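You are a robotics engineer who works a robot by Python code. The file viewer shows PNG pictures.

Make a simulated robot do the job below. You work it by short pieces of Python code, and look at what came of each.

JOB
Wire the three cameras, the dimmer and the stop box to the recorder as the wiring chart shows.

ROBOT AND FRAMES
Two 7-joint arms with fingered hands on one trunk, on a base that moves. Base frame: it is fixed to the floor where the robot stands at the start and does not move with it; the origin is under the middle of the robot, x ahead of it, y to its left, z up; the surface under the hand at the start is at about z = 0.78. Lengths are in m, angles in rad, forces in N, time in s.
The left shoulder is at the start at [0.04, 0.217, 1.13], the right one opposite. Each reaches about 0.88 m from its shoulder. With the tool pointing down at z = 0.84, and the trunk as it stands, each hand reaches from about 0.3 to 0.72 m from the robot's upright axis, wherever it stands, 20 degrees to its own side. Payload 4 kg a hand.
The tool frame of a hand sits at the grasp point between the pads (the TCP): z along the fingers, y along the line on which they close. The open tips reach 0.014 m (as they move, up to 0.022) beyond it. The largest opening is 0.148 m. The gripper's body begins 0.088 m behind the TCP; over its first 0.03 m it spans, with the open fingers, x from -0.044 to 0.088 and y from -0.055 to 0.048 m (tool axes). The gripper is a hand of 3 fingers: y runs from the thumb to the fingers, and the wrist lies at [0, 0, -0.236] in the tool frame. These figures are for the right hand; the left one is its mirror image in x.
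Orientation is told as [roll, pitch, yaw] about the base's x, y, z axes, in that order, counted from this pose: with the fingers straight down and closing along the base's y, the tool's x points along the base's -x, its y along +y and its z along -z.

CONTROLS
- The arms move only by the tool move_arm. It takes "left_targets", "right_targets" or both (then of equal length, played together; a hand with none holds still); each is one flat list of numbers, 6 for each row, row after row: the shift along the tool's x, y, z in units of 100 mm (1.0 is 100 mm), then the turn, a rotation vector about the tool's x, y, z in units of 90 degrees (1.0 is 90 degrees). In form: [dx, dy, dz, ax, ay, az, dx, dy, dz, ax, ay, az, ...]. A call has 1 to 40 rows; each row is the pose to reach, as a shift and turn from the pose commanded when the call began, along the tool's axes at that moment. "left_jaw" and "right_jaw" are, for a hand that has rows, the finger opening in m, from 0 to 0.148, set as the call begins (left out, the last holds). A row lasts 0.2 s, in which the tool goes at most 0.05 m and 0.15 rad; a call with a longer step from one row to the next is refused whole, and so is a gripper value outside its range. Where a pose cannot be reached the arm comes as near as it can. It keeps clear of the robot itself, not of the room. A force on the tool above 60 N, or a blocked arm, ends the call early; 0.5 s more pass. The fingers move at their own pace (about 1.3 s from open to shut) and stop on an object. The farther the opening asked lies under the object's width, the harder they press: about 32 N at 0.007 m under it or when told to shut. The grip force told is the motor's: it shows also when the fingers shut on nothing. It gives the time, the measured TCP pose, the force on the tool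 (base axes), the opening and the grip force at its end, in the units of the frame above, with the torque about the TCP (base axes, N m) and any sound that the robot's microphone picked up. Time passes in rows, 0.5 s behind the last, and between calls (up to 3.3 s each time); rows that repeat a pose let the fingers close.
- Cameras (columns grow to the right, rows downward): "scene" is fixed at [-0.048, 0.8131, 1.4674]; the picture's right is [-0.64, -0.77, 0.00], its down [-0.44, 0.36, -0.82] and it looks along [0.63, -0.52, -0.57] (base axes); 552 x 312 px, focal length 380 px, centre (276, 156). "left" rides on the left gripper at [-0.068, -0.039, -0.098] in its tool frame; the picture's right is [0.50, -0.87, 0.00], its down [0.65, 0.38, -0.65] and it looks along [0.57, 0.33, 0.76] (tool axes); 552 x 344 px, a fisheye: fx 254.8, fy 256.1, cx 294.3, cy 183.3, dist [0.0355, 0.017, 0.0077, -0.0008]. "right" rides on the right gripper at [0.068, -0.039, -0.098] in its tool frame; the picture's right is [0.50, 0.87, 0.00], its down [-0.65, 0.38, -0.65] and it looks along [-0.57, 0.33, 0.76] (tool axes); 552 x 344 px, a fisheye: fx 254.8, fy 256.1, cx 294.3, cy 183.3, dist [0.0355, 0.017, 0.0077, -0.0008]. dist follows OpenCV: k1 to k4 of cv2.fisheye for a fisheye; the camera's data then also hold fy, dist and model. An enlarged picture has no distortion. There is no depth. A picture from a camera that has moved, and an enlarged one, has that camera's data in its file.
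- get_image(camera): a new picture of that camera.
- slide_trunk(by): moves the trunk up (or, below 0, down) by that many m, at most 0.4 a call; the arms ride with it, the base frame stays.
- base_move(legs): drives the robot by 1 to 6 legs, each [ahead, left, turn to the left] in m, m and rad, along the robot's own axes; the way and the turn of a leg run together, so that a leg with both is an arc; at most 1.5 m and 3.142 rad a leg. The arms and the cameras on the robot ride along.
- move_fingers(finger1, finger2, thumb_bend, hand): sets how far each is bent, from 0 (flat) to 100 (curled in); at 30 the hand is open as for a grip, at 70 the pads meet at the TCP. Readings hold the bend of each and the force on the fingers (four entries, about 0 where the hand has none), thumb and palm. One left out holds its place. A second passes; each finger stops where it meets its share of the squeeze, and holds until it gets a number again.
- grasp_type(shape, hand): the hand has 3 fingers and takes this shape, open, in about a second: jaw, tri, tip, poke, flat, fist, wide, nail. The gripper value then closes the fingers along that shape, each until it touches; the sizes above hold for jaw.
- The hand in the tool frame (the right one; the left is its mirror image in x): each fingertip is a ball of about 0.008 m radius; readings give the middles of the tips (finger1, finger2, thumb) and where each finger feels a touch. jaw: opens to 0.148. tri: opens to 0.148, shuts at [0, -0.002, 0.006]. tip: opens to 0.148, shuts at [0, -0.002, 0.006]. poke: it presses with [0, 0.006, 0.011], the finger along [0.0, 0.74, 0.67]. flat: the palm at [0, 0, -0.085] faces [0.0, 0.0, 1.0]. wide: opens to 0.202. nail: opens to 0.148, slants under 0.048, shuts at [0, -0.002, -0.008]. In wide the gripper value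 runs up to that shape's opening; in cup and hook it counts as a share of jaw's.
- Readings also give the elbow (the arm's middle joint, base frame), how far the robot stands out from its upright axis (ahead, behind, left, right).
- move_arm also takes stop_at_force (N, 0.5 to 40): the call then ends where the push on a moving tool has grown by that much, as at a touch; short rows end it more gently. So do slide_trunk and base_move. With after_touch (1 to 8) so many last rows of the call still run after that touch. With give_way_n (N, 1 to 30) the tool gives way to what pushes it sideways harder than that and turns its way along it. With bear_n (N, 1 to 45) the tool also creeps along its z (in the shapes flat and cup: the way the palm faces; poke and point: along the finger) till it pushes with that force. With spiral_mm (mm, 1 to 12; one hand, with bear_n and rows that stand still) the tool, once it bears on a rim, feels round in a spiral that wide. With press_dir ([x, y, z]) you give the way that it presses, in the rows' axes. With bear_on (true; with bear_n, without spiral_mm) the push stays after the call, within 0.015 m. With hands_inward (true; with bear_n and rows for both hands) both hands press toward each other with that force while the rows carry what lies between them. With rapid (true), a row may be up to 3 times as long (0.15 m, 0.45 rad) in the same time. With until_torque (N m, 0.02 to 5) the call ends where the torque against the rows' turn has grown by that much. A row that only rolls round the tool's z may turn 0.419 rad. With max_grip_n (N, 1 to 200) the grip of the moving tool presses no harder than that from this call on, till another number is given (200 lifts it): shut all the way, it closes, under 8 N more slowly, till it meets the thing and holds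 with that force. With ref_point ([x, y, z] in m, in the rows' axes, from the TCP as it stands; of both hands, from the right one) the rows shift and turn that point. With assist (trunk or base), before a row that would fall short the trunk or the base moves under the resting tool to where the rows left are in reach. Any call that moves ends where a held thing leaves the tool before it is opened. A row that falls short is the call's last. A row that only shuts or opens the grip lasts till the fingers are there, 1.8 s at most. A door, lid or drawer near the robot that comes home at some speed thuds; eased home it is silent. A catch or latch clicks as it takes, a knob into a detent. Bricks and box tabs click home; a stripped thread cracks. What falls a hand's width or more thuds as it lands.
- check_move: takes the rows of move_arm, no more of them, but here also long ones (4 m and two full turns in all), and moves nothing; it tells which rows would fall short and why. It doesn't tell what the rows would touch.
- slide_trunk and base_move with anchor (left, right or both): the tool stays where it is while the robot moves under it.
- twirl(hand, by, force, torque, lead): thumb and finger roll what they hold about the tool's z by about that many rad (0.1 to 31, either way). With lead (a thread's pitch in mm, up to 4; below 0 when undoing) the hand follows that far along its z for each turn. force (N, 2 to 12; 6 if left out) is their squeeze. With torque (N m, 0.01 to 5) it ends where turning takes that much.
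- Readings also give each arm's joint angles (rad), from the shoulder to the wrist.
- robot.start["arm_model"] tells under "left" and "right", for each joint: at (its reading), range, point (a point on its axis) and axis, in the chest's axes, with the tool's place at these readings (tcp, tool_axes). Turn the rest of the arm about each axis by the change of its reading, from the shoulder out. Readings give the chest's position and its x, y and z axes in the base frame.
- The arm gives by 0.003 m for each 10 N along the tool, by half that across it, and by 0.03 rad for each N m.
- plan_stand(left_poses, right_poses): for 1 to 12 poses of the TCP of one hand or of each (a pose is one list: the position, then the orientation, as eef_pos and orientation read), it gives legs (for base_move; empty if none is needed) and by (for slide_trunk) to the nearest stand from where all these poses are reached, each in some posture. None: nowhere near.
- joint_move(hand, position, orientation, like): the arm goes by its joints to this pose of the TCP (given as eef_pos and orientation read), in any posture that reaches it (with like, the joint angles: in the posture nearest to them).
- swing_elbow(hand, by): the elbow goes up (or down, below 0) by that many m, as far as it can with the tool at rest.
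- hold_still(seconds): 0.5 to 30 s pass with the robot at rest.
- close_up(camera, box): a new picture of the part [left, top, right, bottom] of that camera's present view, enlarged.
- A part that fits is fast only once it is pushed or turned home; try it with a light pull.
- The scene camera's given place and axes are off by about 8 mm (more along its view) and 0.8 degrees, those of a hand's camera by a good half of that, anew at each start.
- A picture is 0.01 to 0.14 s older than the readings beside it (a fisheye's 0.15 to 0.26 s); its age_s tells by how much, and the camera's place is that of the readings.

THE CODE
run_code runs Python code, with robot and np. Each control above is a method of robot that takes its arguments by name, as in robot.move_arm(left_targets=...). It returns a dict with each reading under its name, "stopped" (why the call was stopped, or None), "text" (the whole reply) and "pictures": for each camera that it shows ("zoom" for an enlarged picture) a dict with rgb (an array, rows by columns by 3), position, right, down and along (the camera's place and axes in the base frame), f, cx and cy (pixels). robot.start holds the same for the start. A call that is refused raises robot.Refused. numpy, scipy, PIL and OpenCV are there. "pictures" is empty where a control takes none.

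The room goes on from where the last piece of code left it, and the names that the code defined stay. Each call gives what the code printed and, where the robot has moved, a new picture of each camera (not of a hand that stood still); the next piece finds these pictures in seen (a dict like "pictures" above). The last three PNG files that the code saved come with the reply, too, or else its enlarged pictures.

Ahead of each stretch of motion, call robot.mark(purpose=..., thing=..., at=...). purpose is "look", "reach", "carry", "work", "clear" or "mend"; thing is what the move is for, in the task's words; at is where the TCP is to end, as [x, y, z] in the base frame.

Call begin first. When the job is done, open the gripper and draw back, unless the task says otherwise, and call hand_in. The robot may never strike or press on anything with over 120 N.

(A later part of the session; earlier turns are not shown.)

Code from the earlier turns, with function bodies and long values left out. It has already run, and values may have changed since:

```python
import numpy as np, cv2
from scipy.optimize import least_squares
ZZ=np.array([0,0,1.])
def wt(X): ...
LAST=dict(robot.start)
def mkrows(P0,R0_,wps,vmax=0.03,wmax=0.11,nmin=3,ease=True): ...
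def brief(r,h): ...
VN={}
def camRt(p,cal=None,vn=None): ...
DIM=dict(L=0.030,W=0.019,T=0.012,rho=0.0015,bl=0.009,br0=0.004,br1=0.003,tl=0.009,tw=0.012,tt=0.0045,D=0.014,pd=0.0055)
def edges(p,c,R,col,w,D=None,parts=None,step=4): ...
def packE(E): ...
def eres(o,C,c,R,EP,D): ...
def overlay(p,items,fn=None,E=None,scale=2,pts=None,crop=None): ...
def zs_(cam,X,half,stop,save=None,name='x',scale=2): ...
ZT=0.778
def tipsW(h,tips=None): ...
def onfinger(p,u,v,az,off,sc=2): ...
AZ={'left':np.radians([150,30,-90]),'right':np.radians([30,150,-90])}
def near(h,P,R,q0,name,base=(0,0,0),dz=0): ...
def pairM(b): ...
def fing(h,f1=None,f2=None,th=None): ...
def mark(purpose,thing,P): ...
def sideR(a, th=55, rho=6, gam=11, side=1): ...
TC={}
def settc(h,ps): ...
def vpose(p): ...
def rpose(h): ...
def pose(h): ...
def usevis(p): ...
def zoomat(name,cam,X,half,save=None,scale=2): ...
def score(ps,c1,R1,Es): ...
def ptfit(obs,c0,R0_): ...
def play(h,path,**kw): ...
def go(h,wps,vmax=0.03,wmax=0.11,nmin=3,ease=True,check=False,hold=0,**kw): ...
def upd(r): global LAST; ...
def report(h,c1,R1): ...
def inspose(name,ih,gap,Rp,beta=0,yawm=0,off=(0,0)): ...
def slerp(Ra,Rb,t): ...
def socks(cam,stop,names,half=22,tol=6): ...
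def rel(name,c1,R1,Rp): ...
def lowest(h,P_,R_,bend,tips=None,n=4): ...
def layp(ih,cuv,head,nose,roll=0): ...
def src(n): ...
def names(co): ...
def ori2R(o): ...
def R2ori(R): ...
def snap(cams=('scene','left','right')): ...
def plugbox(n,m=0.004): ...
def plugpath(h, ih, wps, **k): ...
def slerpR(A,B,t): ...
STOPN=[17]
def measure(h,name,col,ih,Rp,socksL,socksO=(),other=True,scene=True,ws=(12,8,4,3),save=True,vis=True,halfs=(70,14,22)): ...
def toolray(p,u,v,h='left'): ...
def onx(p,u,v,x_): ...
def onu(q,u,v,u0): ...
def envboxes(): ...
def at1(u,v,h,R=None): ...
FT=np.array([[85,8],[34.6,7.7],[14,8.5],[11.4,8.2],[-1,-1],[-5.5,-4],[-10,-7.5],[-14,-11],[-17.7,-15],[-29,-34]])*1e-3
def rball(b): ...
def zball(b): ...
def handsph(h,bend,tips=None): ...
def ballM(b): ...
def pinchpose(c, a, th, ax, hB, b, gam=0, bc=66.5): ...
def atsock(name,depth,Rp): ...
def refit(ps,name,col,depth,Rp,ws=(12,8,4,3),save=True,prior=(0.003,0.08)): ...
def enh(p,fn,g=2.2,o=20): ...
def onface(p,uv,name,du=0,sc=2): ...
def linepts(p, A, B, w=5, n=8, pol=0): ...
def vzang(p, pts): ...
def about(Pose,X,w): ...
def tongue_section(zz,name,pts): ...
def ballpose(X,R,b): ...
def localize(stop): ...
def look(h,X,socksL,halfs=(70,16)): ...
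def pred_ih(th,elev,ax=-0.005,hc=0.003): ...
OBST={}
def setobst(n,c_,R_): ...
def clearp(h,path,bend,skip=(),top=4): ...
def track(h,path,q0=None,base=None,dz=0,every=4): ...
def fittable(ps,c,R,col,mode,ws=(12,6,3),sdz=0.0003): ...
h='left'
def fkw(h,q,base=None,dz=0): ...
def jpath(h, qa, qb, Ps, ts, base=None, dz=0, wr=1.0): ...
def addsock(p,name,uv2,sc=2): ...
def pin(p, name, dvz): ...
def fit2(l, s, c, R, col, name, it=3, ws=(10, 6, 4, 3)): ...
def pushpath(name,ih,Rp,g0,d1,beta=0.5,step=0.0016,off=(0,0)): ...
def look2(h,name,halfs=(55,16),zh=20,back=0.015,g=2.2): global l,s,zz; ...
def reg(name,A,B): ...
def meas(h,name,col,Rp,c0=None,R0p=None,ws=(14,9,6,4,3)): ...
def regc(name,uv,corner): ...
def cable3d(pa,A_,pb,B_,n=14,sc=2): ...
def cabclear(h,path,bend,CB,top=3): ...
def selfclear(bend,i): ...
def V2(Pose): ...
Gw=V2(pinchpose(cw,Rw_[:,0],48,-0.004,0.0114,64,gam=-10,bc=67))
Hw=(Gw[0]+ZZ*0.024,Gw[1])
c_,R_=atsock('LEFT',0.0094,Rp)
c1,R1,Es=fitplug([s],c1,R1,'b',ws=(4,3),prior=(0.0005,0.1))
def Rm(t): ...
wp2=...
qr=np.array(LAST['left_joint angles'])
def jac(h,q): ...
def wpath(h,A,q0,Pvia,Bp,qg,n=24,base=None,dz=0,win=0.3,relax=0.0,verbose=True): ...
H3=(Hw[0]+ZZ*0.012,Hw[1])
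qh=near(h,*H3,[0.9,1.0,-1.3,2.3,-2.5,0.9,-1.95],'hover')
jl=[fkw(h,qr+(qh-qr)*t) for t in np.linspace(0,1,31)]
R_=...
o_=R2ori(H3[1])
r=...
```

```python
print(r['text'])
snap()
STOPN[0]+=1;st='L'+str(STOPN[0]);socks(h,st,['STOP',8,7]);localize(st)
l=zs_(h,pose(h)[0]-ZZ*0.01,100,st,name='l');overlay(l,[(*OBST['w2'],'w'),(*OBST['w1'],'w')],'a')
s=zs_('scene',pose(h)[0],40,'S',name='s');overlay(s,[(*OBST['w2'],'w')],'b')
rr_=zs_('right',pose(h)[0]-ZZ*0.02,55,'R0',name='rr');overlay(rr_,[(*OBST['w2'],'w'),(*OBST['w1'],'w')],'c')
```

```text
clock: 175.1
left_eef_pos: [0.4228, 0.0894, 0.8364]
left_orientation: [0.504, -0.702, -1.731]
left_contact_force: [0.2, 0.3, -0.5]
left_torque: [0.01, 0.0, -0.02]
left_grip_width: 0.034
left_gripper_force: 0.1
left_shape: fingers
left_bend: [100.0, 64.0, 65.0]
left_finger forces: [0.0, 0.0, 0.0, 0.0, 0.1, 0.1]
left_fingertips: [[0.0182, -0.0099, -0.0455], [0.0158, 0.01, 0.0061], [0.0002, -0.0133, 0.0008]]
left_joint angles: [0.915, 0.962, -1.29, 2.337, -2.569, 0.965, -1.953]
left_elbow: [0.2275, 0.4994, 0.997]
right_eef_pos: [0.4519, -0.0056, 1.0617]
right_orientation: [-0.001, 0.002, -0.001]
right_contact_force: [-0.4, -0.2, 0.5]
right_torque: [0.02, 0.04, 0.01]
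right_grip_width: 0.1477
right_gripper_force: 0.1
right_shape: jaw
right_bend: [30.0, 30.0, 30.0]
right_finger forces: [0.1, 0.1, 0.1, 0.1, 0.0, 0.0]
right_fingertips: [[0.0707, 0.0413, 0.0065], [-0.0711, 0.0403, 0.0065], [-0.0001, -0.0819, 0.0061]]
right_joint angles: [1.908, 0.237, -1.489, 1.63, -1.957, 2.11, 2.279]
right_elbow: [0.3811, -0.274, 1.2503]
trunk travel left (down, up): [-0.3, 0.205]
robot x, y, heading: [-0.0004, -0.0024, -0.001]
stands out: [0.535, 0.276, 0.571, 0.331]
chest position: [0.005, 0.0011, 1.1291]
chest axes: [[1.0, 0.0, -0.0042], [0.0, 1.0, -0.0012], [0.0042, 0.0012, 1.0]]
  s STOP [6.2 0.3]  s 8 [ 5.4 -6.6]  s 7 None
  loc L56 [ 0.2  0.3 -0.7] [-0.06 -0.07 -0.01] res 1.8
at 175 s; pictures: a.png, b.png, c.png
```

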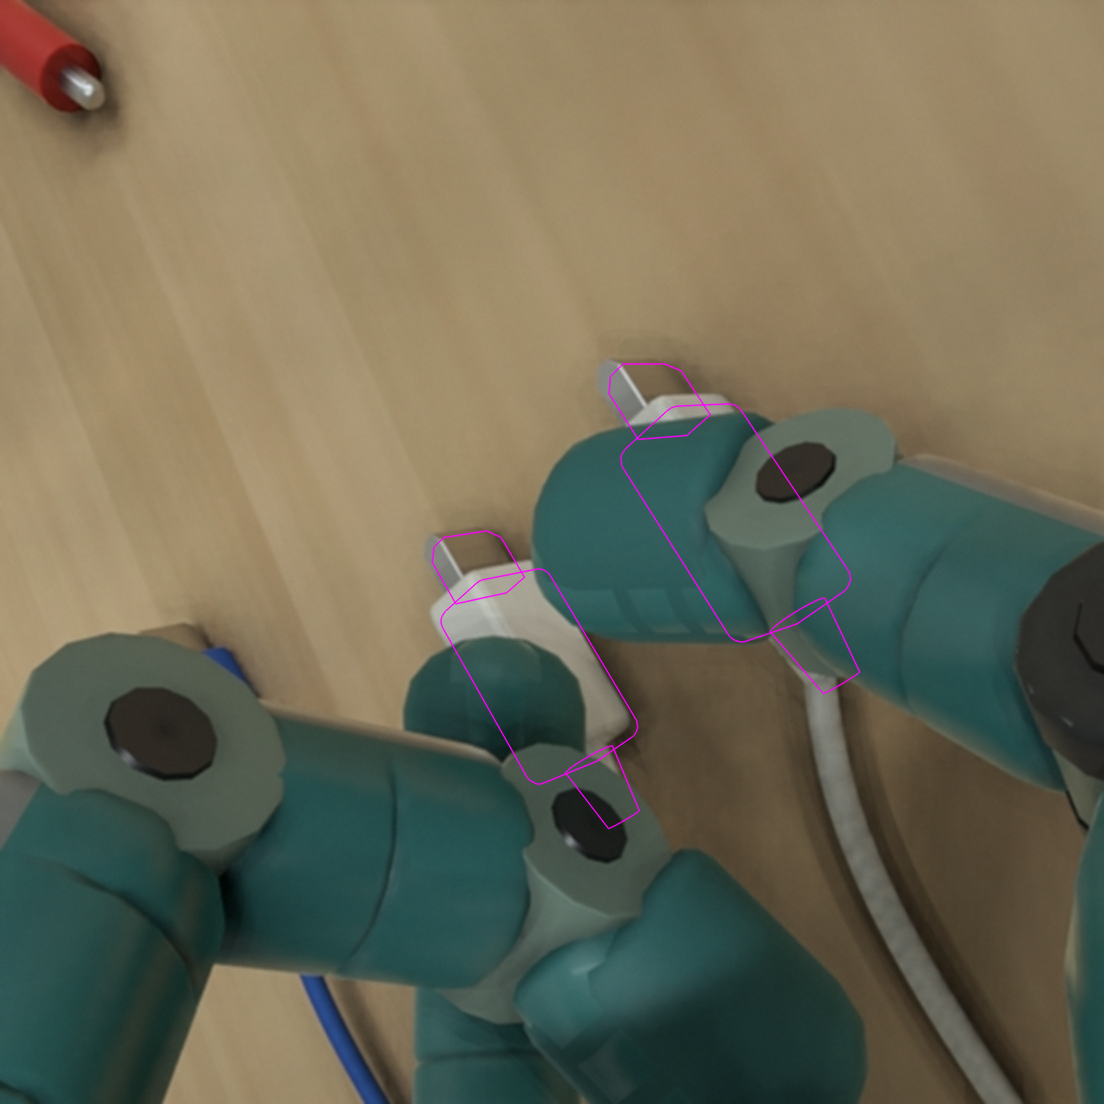

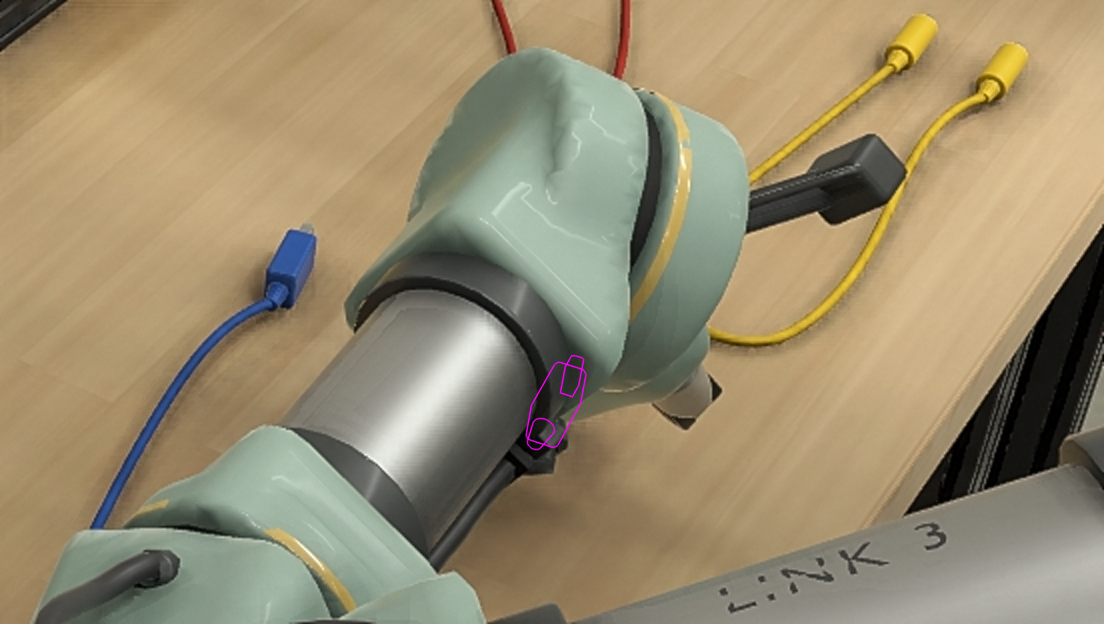

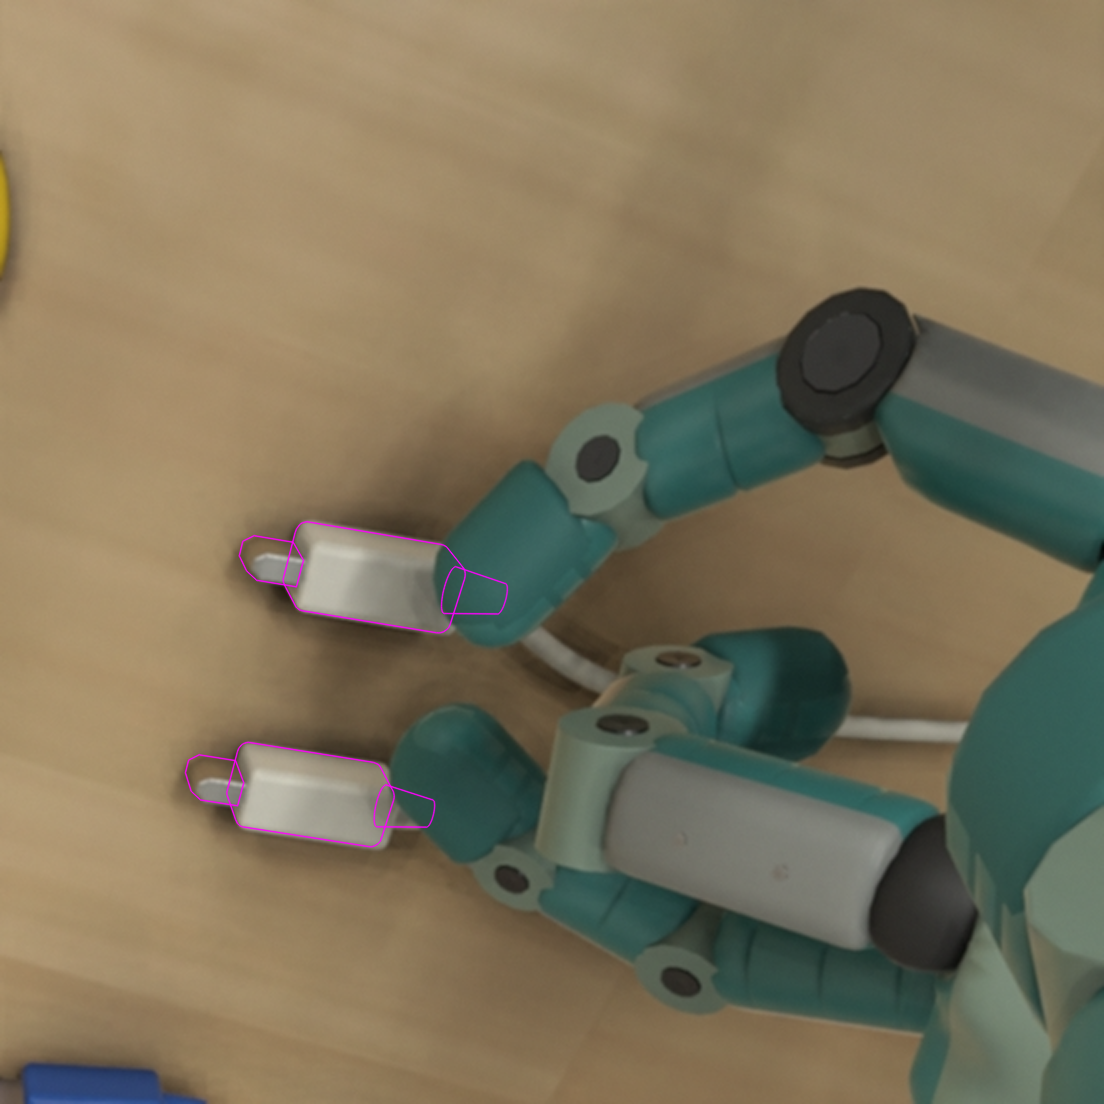

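```python
fing(h,None,None,59)
print(LAST['left_bend'],LAST['left_fingertips'])
```

```text
t 176.0 stopped None | uvz [ 0.4319 -0.0116  0.8363] F(uvz) [0.8 0.7 0.5] T [-0.03  0.03  0.02] w 0.0356 gf 0.1
   q [0.915, 0.962, -1.29, 2.337, -2.569, 0.965, -1.953] elb [0.338 0.433 0.997] bend [100.0, 64.0, 60.0] ff [0.0, 0.1, 0.1, 0.1, 0.0, 0.0] tips [[0.0182, -0.0099, -0.0455], [0.0158, 0.01, 0.0061], [-0.0001, -0.0209, 0.0004]]
[100.0, 64.0, 60.0] [[0.0182, -0.0099, -0.0455], [0.0158, 0.01, 0.0061], [-0.0001, -0.0209, 0.0004]]
at 176 s; pictures: scene
```

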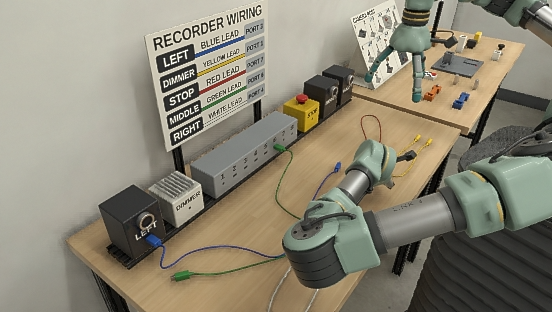

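```python
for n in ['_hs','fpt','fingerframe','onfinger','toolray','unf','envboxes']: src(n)
print(FT)
snap()
l=zs_(h,pose(h)[0]+pose(h)[1]@np.array([0,-0.01,-0.015]),125,st,name='l')
Pv=vpose(l);S=handsph(h,[100,64,63.5])
overlay(l,[(*OBST['w2'],'w')],'a',pts=[Pv[0]+Pv[1]@c_ for n_,c_,r__ in S if n_[2:] in('tip','dip','pip')])
print([(n_,(c_*1000).round(1),r__) for n_,c_,r__ in S if n_[:2]=='th'])
```

```text
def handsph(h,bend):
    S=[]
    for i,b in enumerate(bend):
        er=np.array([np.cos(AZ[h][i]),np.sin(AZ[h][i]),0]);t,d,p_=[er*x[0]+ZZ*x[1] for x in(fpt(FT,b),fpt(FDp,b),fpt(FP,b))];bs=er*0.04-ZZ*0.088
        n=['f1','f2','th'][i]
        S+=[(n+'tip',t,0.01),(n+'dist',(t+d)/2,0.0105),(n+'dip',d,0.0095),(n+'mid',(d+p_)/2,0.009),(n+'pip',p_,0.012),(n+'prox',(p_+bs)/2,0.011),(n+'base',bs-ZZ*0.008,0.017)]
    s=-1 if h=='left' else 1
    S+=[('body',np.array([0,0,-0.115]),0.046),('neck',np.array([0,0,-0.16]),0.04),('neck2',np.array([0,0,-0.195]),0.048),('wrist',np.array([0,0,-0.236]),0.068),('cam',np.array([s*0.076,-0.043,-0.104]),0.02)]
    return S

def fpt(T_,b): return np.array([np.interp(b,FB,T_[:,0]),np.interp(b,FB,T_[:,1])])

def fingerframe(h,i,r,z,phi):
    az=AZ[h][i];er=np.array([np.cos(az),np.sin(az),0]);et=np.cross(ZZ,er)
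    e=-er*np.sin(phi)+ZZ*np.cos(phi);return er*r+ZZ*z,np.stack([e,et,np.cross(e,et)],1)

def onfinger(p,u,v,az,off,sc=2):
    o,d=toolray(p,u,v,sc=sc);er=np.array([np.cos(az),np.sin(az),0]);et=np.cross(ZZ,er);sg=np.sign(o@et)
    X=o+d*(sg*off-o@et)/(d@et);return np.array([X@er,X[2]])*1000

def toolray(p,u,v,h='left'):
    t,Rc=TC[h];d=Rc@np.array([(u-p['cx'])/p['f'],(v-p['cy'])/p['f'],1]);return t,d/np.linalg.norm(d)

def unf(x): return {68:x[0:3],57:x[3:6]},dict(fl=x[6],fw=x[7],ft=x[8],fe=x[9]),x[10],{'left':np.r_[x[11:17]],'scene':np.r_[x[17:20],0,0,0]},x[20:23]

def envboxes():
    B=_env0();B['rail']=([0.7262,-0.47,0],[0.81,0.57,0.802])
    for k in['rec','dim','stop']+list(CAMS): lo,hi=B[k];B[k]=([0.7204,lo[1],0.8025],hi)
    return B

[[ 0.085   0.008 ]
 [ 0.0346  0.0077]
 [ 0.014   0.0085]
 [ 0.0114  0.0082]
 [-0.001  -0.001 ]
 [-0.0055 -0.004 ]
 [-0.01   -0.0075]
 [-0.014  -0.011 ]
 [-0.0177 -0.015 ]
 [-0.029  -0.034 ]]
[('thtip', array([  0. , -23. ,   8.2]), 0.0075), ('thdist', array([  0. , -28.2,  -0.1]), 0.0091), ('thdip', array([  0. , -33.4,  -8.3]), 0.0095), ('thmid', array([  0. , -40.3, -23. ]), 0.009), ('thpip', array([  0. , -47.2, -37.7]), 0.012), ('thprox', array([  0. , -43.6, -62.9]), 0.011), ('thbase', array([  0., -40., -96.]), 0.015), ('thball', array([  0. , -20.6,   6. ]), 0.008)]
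at 176 s; pictures: a.png
```

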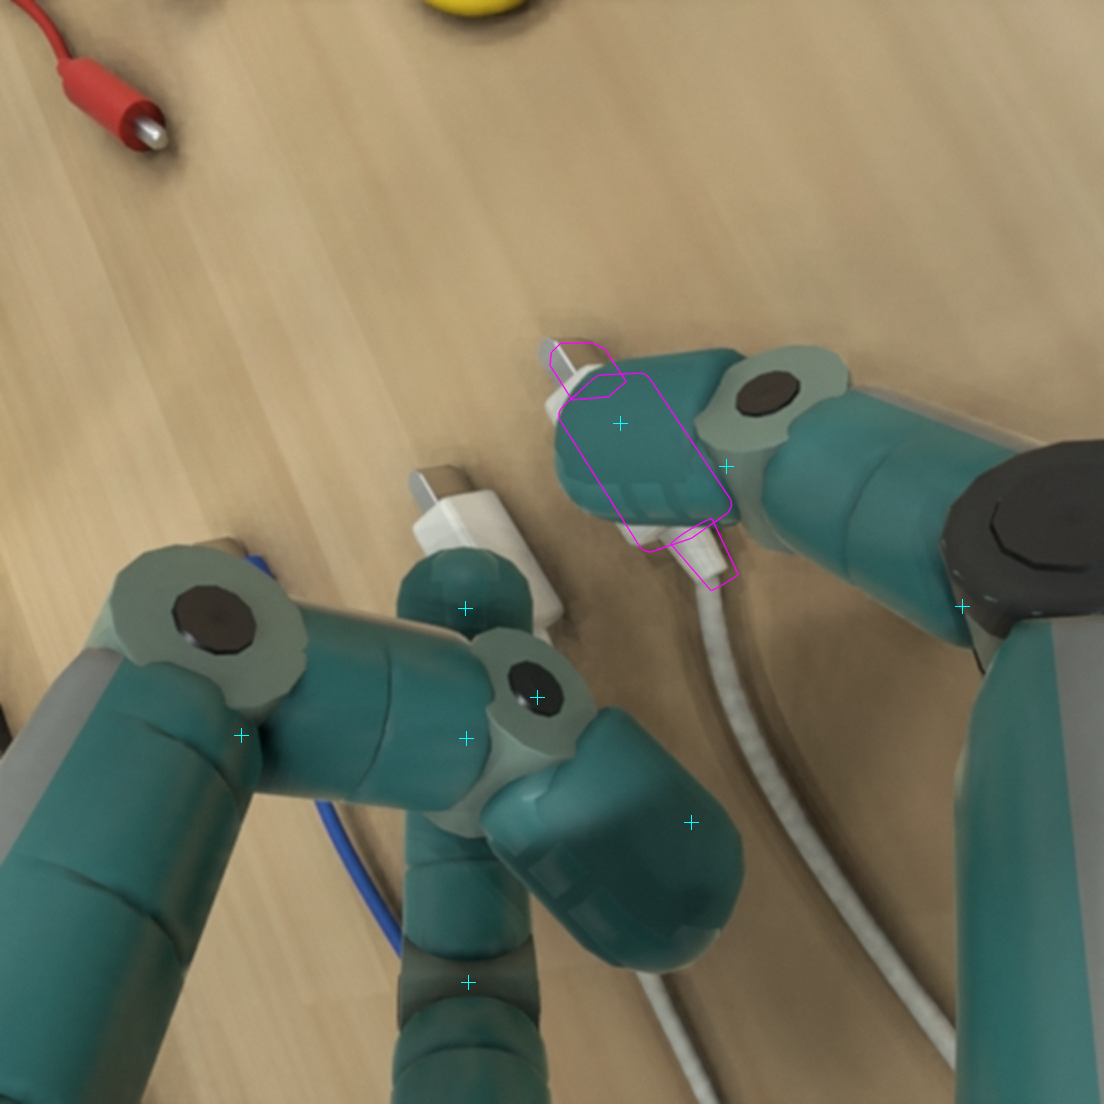

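```python
print('dip',onfinger(l,768,393,AZ[h][2],0.0092),'pip',onfinger(l,1068,522,AZ[h][2],0.011))
print('f1 dip',onfinger(l,536,688,AZ[h][0],0.0092),'pip',onfinger(l,215,618,AZ[h][0],0.011),[(n_,(np.array([c_[:2]@[np.cos(AZ[h][0]),np.sin(AZ[h][0])],c_[2]])*1000).round(1)) for n_,c_,r__ in S if n_ in('f1dip','f1pip','f1tip')])
l1=zs_(h,(OBST['w1'][0]+OBST['w2'][0])/2,50,st,name='l1')
c_,R_,Es=fittable([l1],*OBST['w1'],'w','stand',ws=(8,5,3));print(wt(c_-OBST['w1'][0])*1000)
overlay(l1,[(c_,R_,'w'),(OBST['w2'][0]+c_-OBST['w1'][0],OBST['w2'][1],'w')],'a',Es[0])
```

```text
Traceback (most recent call last):
  File "code184", line 1, in <module>
    print('dip',onfinger(l,768,393,AZ[h][2],0.0092),'pip',onfinger(l,1068,522,AZ[h][2],0.011))
                ~~~~~~~~^^^^^^^^^^^^^^^^^^^^^^^^^^^
  File "code25", line 8, in onfinger
    o,d=toolray(p,u,v,sc=sc);er=np.array([np.cos(az),np.sin(az),0]);et=np.cross(ZZ,er);sg=np.sign(o@et)
        ~~~~~~~^^^^^^^^^^^^^
TypeError: toolray() got an unexpected keyword argument 'sc'
at 176 s; pictures: none, as the robot has not moved
```

```python
def onfinger(p,u,v,az,off,sc=2):
    o,d=toolray(p,(u+0.5)/sc-0.5,(v+0.5)/sc-0.5);er=np.array([np.cos(az),np.sin(az),0]);et=np.cross(ZZ,er);sg=np.sign(o@et)
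    X=o+d*(sg*off-o@et)/(d@et);return np.array([X@er,X[2]])*1000
print('dip',onfinger(l,768,393,AZ[h][2],0.0092),'pip',onfinger(l,1068,522,AZ[h][2],0.011))
print('f1 dip',onfinger(l,536,688,AZ[h][0],0.0092),'pip',onfinger(l,215,618,AZ[h][0],0.011),[(n_,(np.array([c_[:2]@[np.cos(AZ[h][0]),np.sin(AZ[h][0])],c_[2]])*1000).round(1)) for n_,c_,r__ in S if n_ in('f1dip','f1pip','f1tip')])
l1=zs_(h,(OBST['w1'][0]+OBST['w2'][0])/2,50,st,name='l1')
c_,R_,Es=fittable([l1],*OBST['w1'],'w','stand',ws=(8,5,3));print(wt(c_-OBST['w1'][0])*1000)
overlay(l1,[(c_,R_,'w'),(OBST['w2'][0]+c_-OBST['w1'][0],OBST['w2'][1],'w')],'a',Es[0])
```

```text
dip [ 40.348  -11.2828] pip [ 54.6622 -42.5243]
f1 dip [ -2.0339 -32.2904] pip [ 30.9526 -40.1305] [('f1tip', array([-29., -34.])), ('f1dip', array([ -9., -24.])), ('f1pip', array([ 24., -42.]))]
  table fit uvz [ 0.4727 -0.012   0.7871] yaw -80.9 dz 0.0 n [105] med 0.36
[ 1.2539 -2.2109  0.41  ]
at 176 s; pictures: a.png
```

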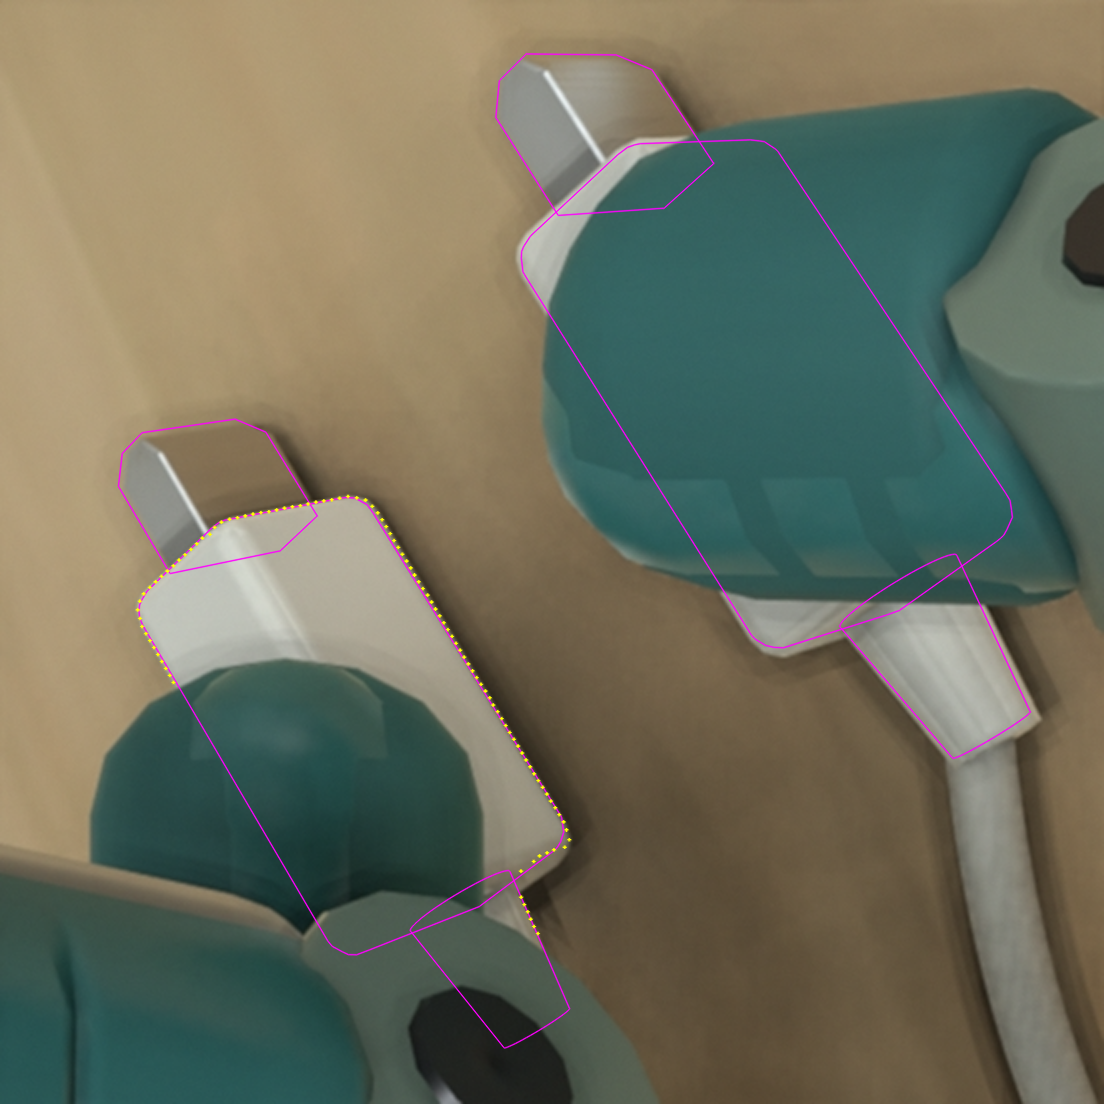

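```python
def locplugs(p,items,ws=(14,8,5,3),prior=0.003):
    # shift this stop's camera so that the known plugs fit
    st_=p['stop'];VN.setdefault(st_,np.zeros(6));tot=np.zeros(3)
    for w in ws:
        o,C=camRt(p);Es=[edges(p,c_,R_,col,w) for c_,R_,col in items];EPs=[packE(E) for E in Es]
        f=lambda d:np.concatenate([eres(o+d*0.001,C,c_,R_,EP,DIM)/(np.linalg.norm(c_-o)/p['f'])/max(0.7,w/6) for (c_,R_,col),EP in zip(items,EPs)]+[(tot+d)*0.001/prior])
        r_=least_squares(f,np.zeros(3),loss='cauchy');tot+=r_.x;VN[st_][:3]+=C.T@r_.x*0.001
    print('  cam shift',wt(tot).round(2),'med %.2f'%np.median(np.abs(r_.fun)),[len(E) for E in Es]);return sum(Es,[])
o,C=camRt(l1);VN[st][:3]-=C.T@(c_-OBST['w1'][0])
for n_ in('w1','w2'): OBST[n_]=(np.array([OBST[n_][0][0],OBST[n_][0][1],ZT+0.0004+DIM['W']/2]),OBST[n_][1])
items=[(*OBST['w1'],'w'),(*OBST['w2'],'w')]
E=locplugs(l1,items,ws=(6,4,3));overlay(l1,items,'a',E)
print('vis',wt(vpose(l1)[0]),'read',wt(rpose(h)[0]))
# thumb path with finger 1 curled
def tipsB(b2,bt):
    e2=np.array([np.cos(AZ[h][1]),np.sin(AZ[h][1]),0]);return e2*(rball(b2)-0.0005)+ZZ*0.006,np.array([0,-(0.0209-(bt-59)*0.00152),0.0006])
t2,tt_=tipsB(67,64);xv=(tt_-t2)/np.linalg.norm(tt_-t2);zv=ZZ-xv*xv[2];zv/=np.linalg.norm(zv);Qv=np.stack([xv,np.cross(zv,xv),zv],1)
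print(t2,tt_,Qv.round(3),np.linalg.norm(tt_-t2))
def MB(b2,bt): return sum(tipsB(b2,bt))/2
for b in((64,59.5),(67,64),(69,66.5)): print(b,[(Qv.T@t*1000).round(1) for t in tipsB(*b)])
```

```text
cam shift [ 1.05 -0.35 -0.92] med 1.14 [105, 100]
vis [ 0.4323 -0.0082  0.8355] read [ 0.4319 -0.0116  0.8363]
[0.0115 0.0066 0.006 ] [ 0.     -0.0133  0.0006] [[-0.486  0.866 -0.114]
 [-0.843 -0.5   -0.198]
 [-0.228  0.     0.974]] 0.02363965154142505
(64, 59.5) [array([-17.6,   9.7,   2. ]), array([16.8, 10.1,  4.6])]
(67, 64) [array([-12.6,   6.6,   3.2]), array([11.1,  6.6,  3.2])]
(69, 66.5) [array([-9.3,  4.7,  4. ]), array([7.9, 4.7, 2.5])]
at 176 s; pictures: a.png
```

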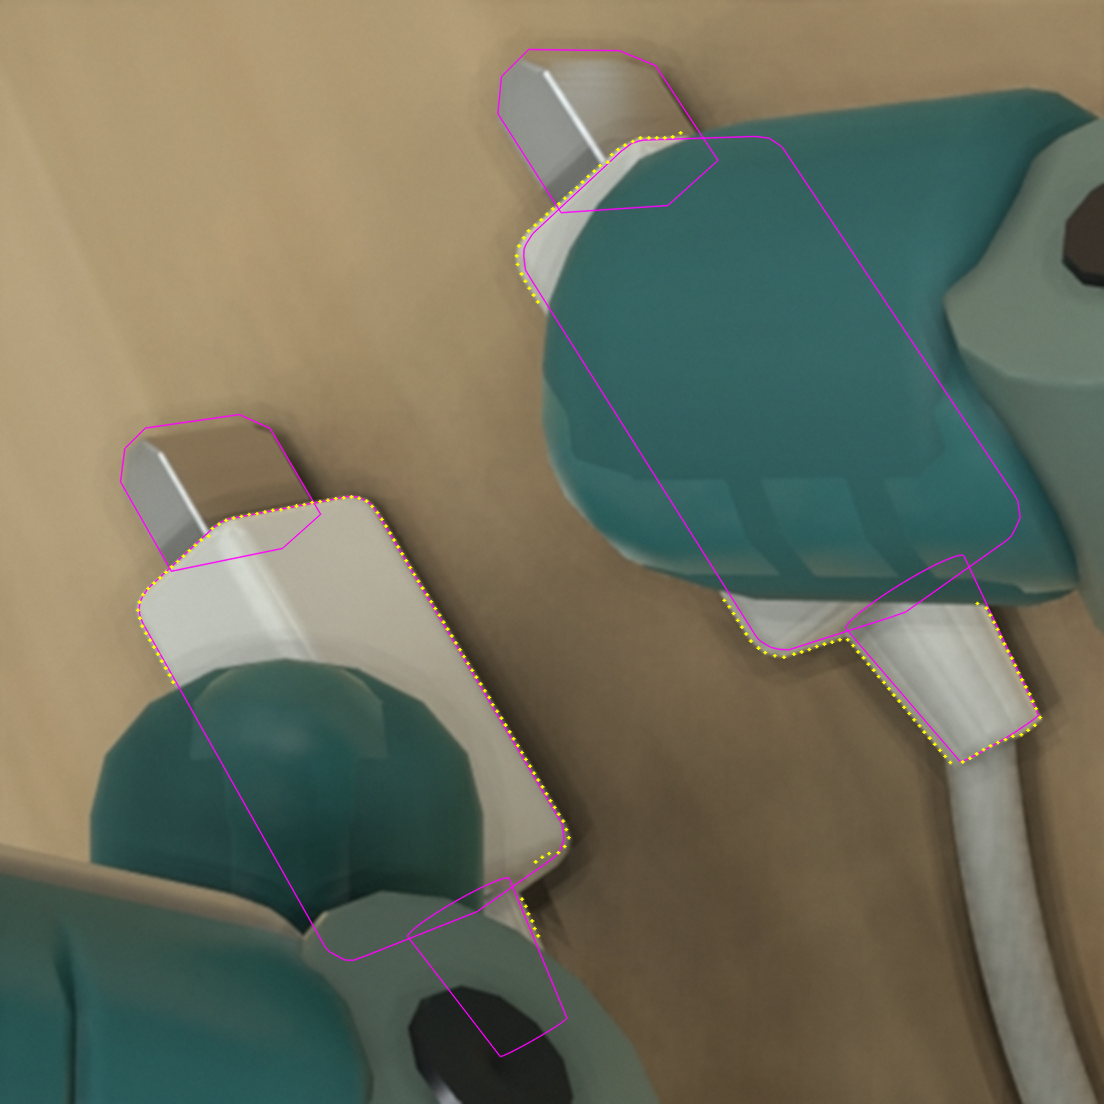

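```python
_hsA=handsph
def handsph(h,bend,tips=None):
    if bend[0]<90: return _hsA(h,bend,tips)
    S=[s_ for s_ in _hsA(h,bend,tips) if s_[0][:2]!='th' and s_[0][:2]!='f1' or s_[0].endswith('base')]
    a_=(bend[2]-59)*0.00152/0.089;bs=np.array([0.04,-0.088]);Rz=np.array([[np.cos(a_),-np.sin(a_)],[np.sin(a_),np.cos(a_)]])
    def chain(nm,i,t,d,p_,tipoff):
        er=np.array([np.cos(AZ[h][i]),np.sin(AZ[h][i]),0]);f=lambda x_:er*x_[0]+ZZ*x_[1]
        return [(nm+'ball',f(t),0.008),(nm+'tip',f(t+tipoff),0.0075),(nm+'dist',f((t+tipoff+d)/2),0.0091),(nm+'dip',f(d),0.0095),(nm+'mid',f((d+p_)/2),0.009),(nm+'pip',f(p_),0.012),(nm+'prox',f((p_+bs)/2),0.011)]
    t,d,p_=[bs+Rz@(np.array(x_)*1e-3-bs) for x_ in((20.9,0.4),(39.5,-11),(54,-42))]
    S+=chain('th',2,t,d,p_,np.array([0.0016,0.0028]))
    S+=chain('f1',0,np.array([-0.0207,-0.0455]),np.array([-0.003,-0.032]),np.array([0.031,-0.040]),np.array([-0.002,0.002]))
    return S
def pinchB(c,a,th,ax,hB,op=(64,59),cl=(67,64),gam=0):
    R=sideR(a,th=th,rho=0,gam=gam)@Qv.T;P=np.array([c[0],c[1],0])+a*ax-R@MB(*cl);P[2]=ZT+hB-(R@MB(*op))[2];return P,R
cw,Rw_=OBST['w2']
for gam in(0,3):
    Gw=pinchB(cw,Rw_[:,0],48,-0.004,0.0118,gam=gam)
    print(wt(Gw[0]),wt(Gw[1][:,2]));lowest(h,*Gw,[100,64,59],n=6);clearp(h,[Gw],[100,64,59],top=3)
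    print([ (Rw_.T@(Gw[0]+Gw[1]@t-cw)*1000).round(1) for t in tipsB(64,59)+tipsB(67,64)])
Gw=pinchB(cw,Rw_[:,0],48,-0.004,0.0118)
usevis(l1)
path=go(h,[(Gw[0]+ZZ*0.02,Gw[1]),Gw],check=True,vmax=0.012);clearp(h,path,[100,64,59],top=3);track(h,path,every=2)
```

```text
[ 0.4306 -0.0134  0.7999] [ 0.3269 -0.6847 -0.6514]
   over table mm [(-0.7, 'thdip'), (-0.6, 'thdist'), (0.6, 'thtip'), (2.7, 'thball'), (3.4, 'f2tip'), (4.9, 'f2ball')]
   plugs mm: [('w1', 2.8, 'f2dist', 0), ('w2', 3.3, 'f2ball', 0), ('b2', 78.3, 'f2dip', 0)]
   clearance mm: [('table', np.float64(-0.7), 'thdip', 0), ('rec', np.float64(254.1), 'f2pip', 0), ('rail', np.float64(260.2), 'f2pip', 0)]
[array([ -6.9,   4.3, -16.9]), array([-5.4,  1.9, 18.2]), array([ -4. ,   5.7, -11.8]), array([-4. ,  5.7, 11.8])]
[ 0.4305 -0.0134  0.7999] [ 0.2906 -0.7009 -0.6514]
   over table mm [(-0.7, 'thdip'), (-0.6, 'thdist'), (0.6, 'thtip'), (2.7, 'thball'), (3.4, 'f2tip'), (4.9, 'f2ball')]
   plugs mm: [('w1', 1.7, 'f2dip', 0), ('w2', 3.5, 'f2ball', 0), ('b2', 76.9, 'f2dip', 0)]
   clearance mm: [('table', np.float64(-0.7), 'thdip', 0), ('rec', np.float64(251.5), 'f2pip', 0), ('rail', np.float64(257.5), 'f2pip', 0)]
[array([ -6. ,   4.3, -17. ]), array([-6.4,  1.9, 18.1]), array([ -3.4,   5.7, -11.8]), array([-4.6,  5.7, 11.8])]
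  visual-read tcp mm [ 0.4  3.4 -0.8] [-0.16  0.04  0.09]
4 rows: every row is in reach
left fingertips at the last pose, as now bent (base frame): [[0.395, 0.124, 0.816], [0.436, 0.095, 0.794], [0.404, 0.081, 0.791]]
   plugs mm: [('w1', 2.8, 'f2dist', 3), ('w2', 3.3, 'f2ball', 3), ('b2', 78.3, 'f2dip', 3)]
   clearance mm: [('table', np.float64(-0.7), 'thdip', 3), ('rec', np.float64(252.5), 'f2pip', 0), ('rail', np.float64(260.2), 'f2pip', 3)]
    1 [ 0.83  0.93 -1.31  2.36 -2.85  1.02 -1.94] elb [0.33 0.43 0.97] m 0.01 dq 0.15
    3 [ 0.75  0.91 -1.26  2.32 -2.86  1.   -1.99] elb [0.32 0.43 0.96] m 0.00 dq 0.04
at 176 s; pictures: scene
```

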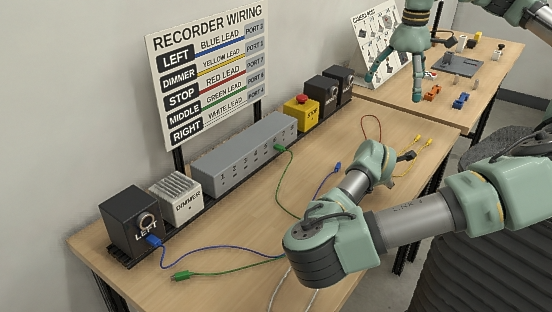

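```python
def pinchB(c,a,th,ax,clr,op=(64,60),cl=(67,64),gam=0,rho=0):
    R=sideR(a,th=th,rho=rho,gam=gam)@Qv.T;P=np.array([c[0],c[1],0])+a*ax-R@MB(*cl)
    P[2]=ZT+clr-min((R@c_)[2]-r__ for n_,c_,r__ in handsph(h,[100,*op]));return P,R
q0=np.array(LAST['left_joint angles'])
for th in(48,44,40):
  for rho in(0,4,8):
    G_=pinchB(cw,Rw_[:,0],th,-0.004,0.0008,rho=rho)
    print(th,rho,[ (Rw_.T@(G_[0]+G_[1]@t-cw)*1000).round(1).tolist() for t in tipsB(67,64)],end=' ');lowest(h,*G_,[100,64,60],n=3)
    clearp(h,[G_],[100,64,60],top=2) if rho==4 else None;near(h,*G_,q0,'   ') if rho==4 else None
```

```text
48 0 [[-4.0, 6.5, -11.8], [-4.0, 6.5, 11.8]]    over table mm [(0.8, 'thdip'), (1.0, 'thdist'), (2.4, 'thtip')]
48 4 [[-4.0, 3.6, -11.8], [-4.0, 5.3, 11.8]]    over table mm [(0.8, 'f2tip'), (0.8, 'thdist'), (1.2, 'thdip')]
   plugs mm: [('w1', 2.8, 'f2dist', 0), ('w2', 3.2, 'f2ball', 0)]
   clearance mm: [('table', np.float64(0.8), 'f2tip', 0), ('rec', np.float64(252.8), 'f2pip', 0), ('rail', np.float64(258.7), 'f2pip', 0)]
    left [ 0.81  0.92 -1.32  2.29 -2.76  0.94 -1.95] elb [0.33 0.43 0.97] m 0.10
48 8 [[-4.0, 4.2, -11.7], [-4.0, 7.4, 11.7]]    over table mm [(0.8, 'f2tip'), (2.6, 'f2ball'), (2.8, 'f2dist')]
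44 0 [[-4.0, 5.9, -11.8], [-4.0, 5.9, 11.8]]    over table mm [(0.8, 'thdist'), (1.1, 'thdip'), (1.7, 'thtip')]
44 4 [[-4.0, 3.4, -11.8], [-4.0, 5.1, 11.8]]    over table mm [(0.8, 'f2tip'), (1.1, 'thdist'), (1.4, 'thtip')]
   plugs mm: [('w1', 2.7, 'f2dip', 0), ('w2', 3.2, 'f2ball', 0)]
   clearance mm: [('table', np.float64(0.8), 'f2tip', 0), ('rec', np.float64(252.4), 'f2pip', 0), ('rail', np.float64(258.4), 'f2pip', 0)]
    left [ 0.88  0.9  -1.36  2.3  -2.75  1.04 -1.98] elb [0.34 0.42 0.98] m 0.11
44 8 [[-4.0, 4.0, -11.7], [-4.0, 7.3, 11.7]]    over table mm [(0.8, 'f2tip'), (2.6, 'f2ball'), (3.4, 'f2dist')]
40 0 [[-4.0, 5.4, -11.8], [-4.0, 5.4, 11.8]]    over table mm [(0.8, 'thdist'), (1.3, 'thtip'), (1.5, 'thdip')]
40 4 [[-4.0, 3.2, -11.8], [-4.0, 4.9, 11.8]]    over table mm [(0.8, 'f2tip'), (1.2, 'thtip'), (1.4, 'thdist')]
   plugs mm: [('w1', 2.4, 'f2dip', 0), ('w2', 3.2, 'f2ball', 0)]
   clearance mm: [('table', np.float64(0.8), 'f2tip', 0), ('rec', np.float64(251.9), 'f2pip', 0), ('rail', np.float64(258.1), 'f2pip', 0)]
    left [ 0.94  0.87 -1.39  2.3  -2.74  1.15 -2.  ] elb [0.36 0.41 0.98] m 0.12
40 8 [[-4.0, 3.8, -11.7], [-4.0, 7.0, 11.7]]    over table mm [(0.8, 'f2tip'), (2.6, 'f2ball'), (3.8, 'thtip')]
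at 176 s; pictures: none, as the robot has not moved
```

```python
Gw=pinchB(cw,Rw_[:,0],44,-0.004,0.0012,op=(64,59),rho=4)
wps=[(Gw[0]+ZZ*0.022,Gw[1]),Gw]
path=mkrows(*pose(h),wps,vmax=0.01);clearp(h,path,[100,64,59],top=3)
mark('reach','white lead plug',Gw[0])
r=go(h,wps,vmax=0.01,hold=1)
prev=st;STOPN[0]+=1;st='L'+str(STOPN[0]);VN[st]=VN[prev].copy();snap()
l1=zs_(h,(OBST['w1'][0]+OBST['w2'][0])/2,80,st,name='l1');overlay(l1,items,'a')
rr_=zs_('right',cw,30,'R0',name='rr');overlay(rr_,items,'c')
```

```text
plugs mm: [('w1', 2.7, 'f2dist', 4), ('w2', 3.2, 'f2ball', 3), ('b2', 77.8, 'f2dip', 4)]
   clearance mm: [('table', np.float64(1.2), 'thdist', 4), ('rec', np.float64(251.5), 'f2pip', 0), ('rail', np.float64(258.4), 'f2pip', 4)]
t 177.5 stopped None | uvz [ 0.4288 -0.0171  0.8004] F(uvz) [0.1 0.6 0.2] T [-0.01 -0.02  0.03] w 0.0356 gf 0.0
   q [0.885, 0.894, -1.358, 2.318, -2.772, 1.07, -1.965] elb [0.345 0.414 0.977] bend [100.0, 64.0, 61.0] ff [0.1, 0.0, 0.1, 0.1, 0.1, 0.0] tips [[0.0182, -0.0099, -0.0455], [0.0158, 0.01, 0.0061], [-0.0001, -0.0209, 0.0004]]
   > left joints allow a turn about the tool's z of: [1.396, -5.76]
   err mm(uvz) [-1.9  0.1  0.4] deg [-0.24  0.01 -0.07] rows 6
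at 178 s; pictures: scene, left, a.png, c.png
```

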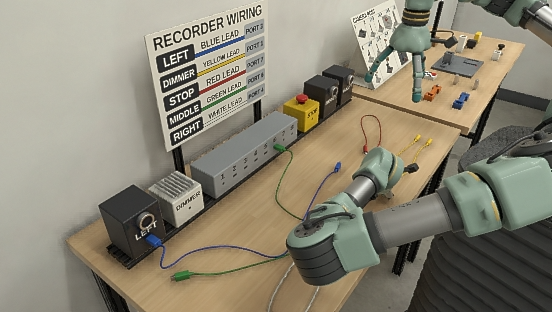

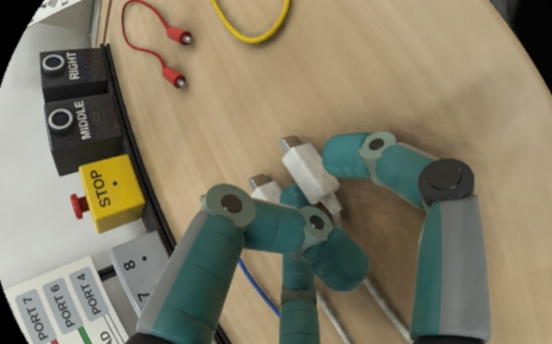

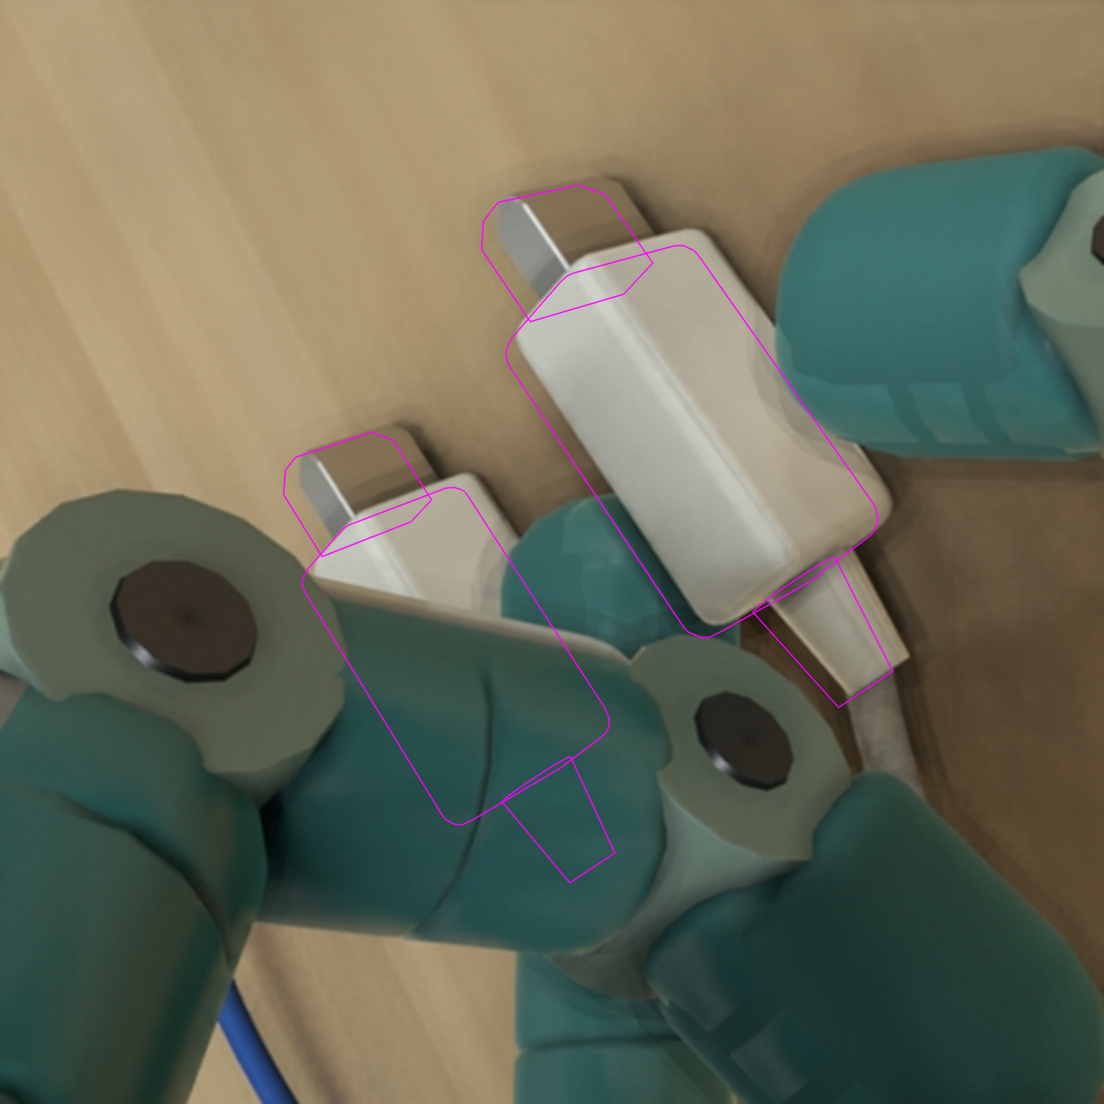

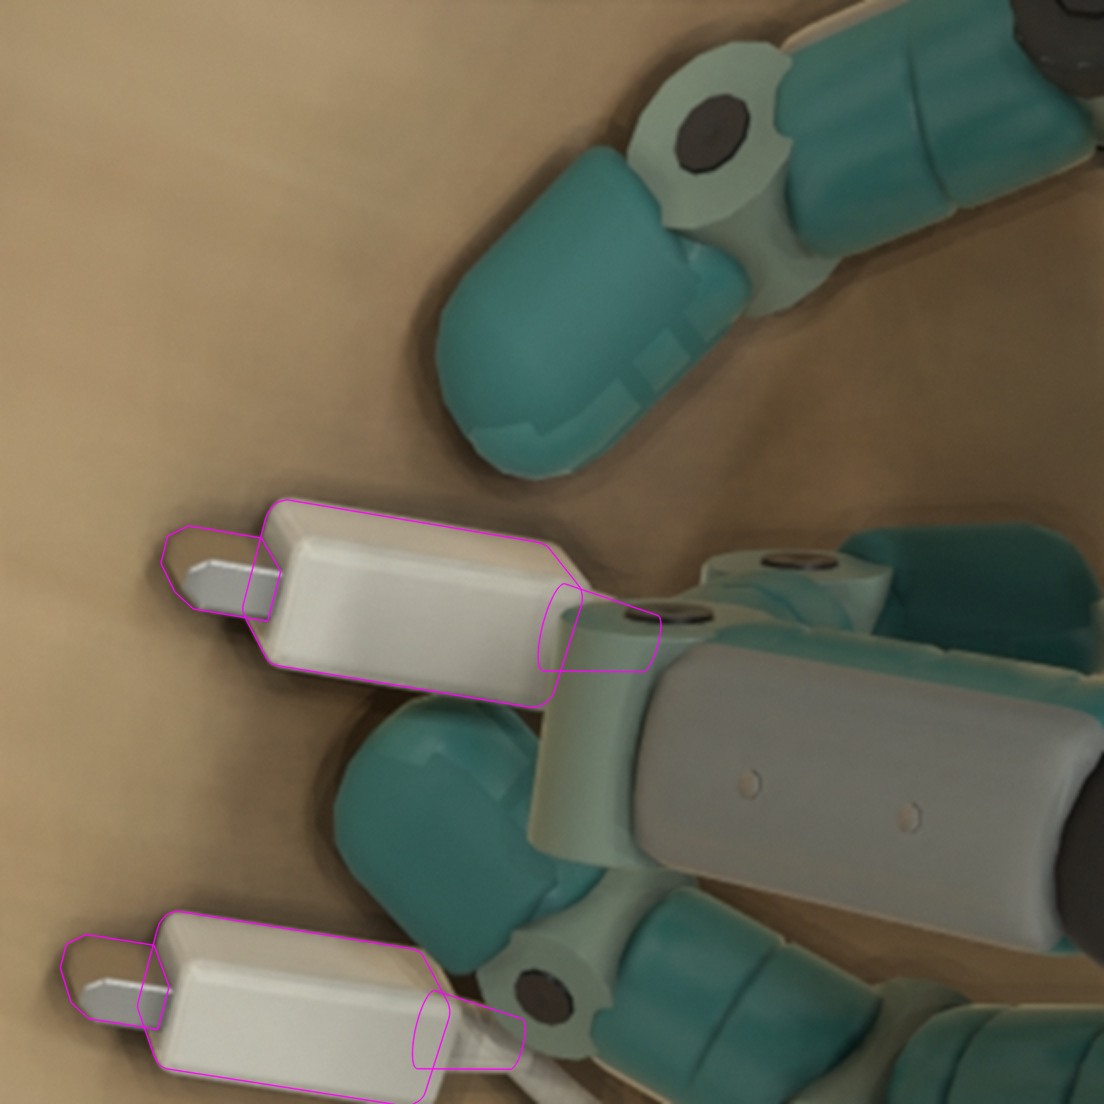

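```python
E=locplugs(l1,items[1:],ws=(14,8,4,3));overlay(l1,items,'a',E)
Pv=vpose(l1);print('vis',wt(Pv[0]),'target',wt(Gw[0]))
print([ (Rw_.T@(Pv[0]+Pv[1]@np.array(t)-cw)*1000).round(1) for t in LAST['left_fingertips'][1:]+list(tipsB(67,64))]);lowest(h,*Pv,[100,64,59])
```

```text
cam shift [ 1.97  0.47 -0.03] med 0.50 [149]
vis [ 0.431  -0.0139  0.7988] target [ 0.4312 -0.0138  0.7992]
[array([ -6.1,   2.8, -16.5]), array([-5.7,  2.5, 18.7]), array([ -3.9,   3.8, -11.6]), array([-3.9,  5.5, 12. ])]
   over table mm [(0.8, 'thdist'), (1.0, 'thtip'), (1.2, 'f2tip'), (1.8, 'thdip')]
at 178 s; pictures: a.png
```

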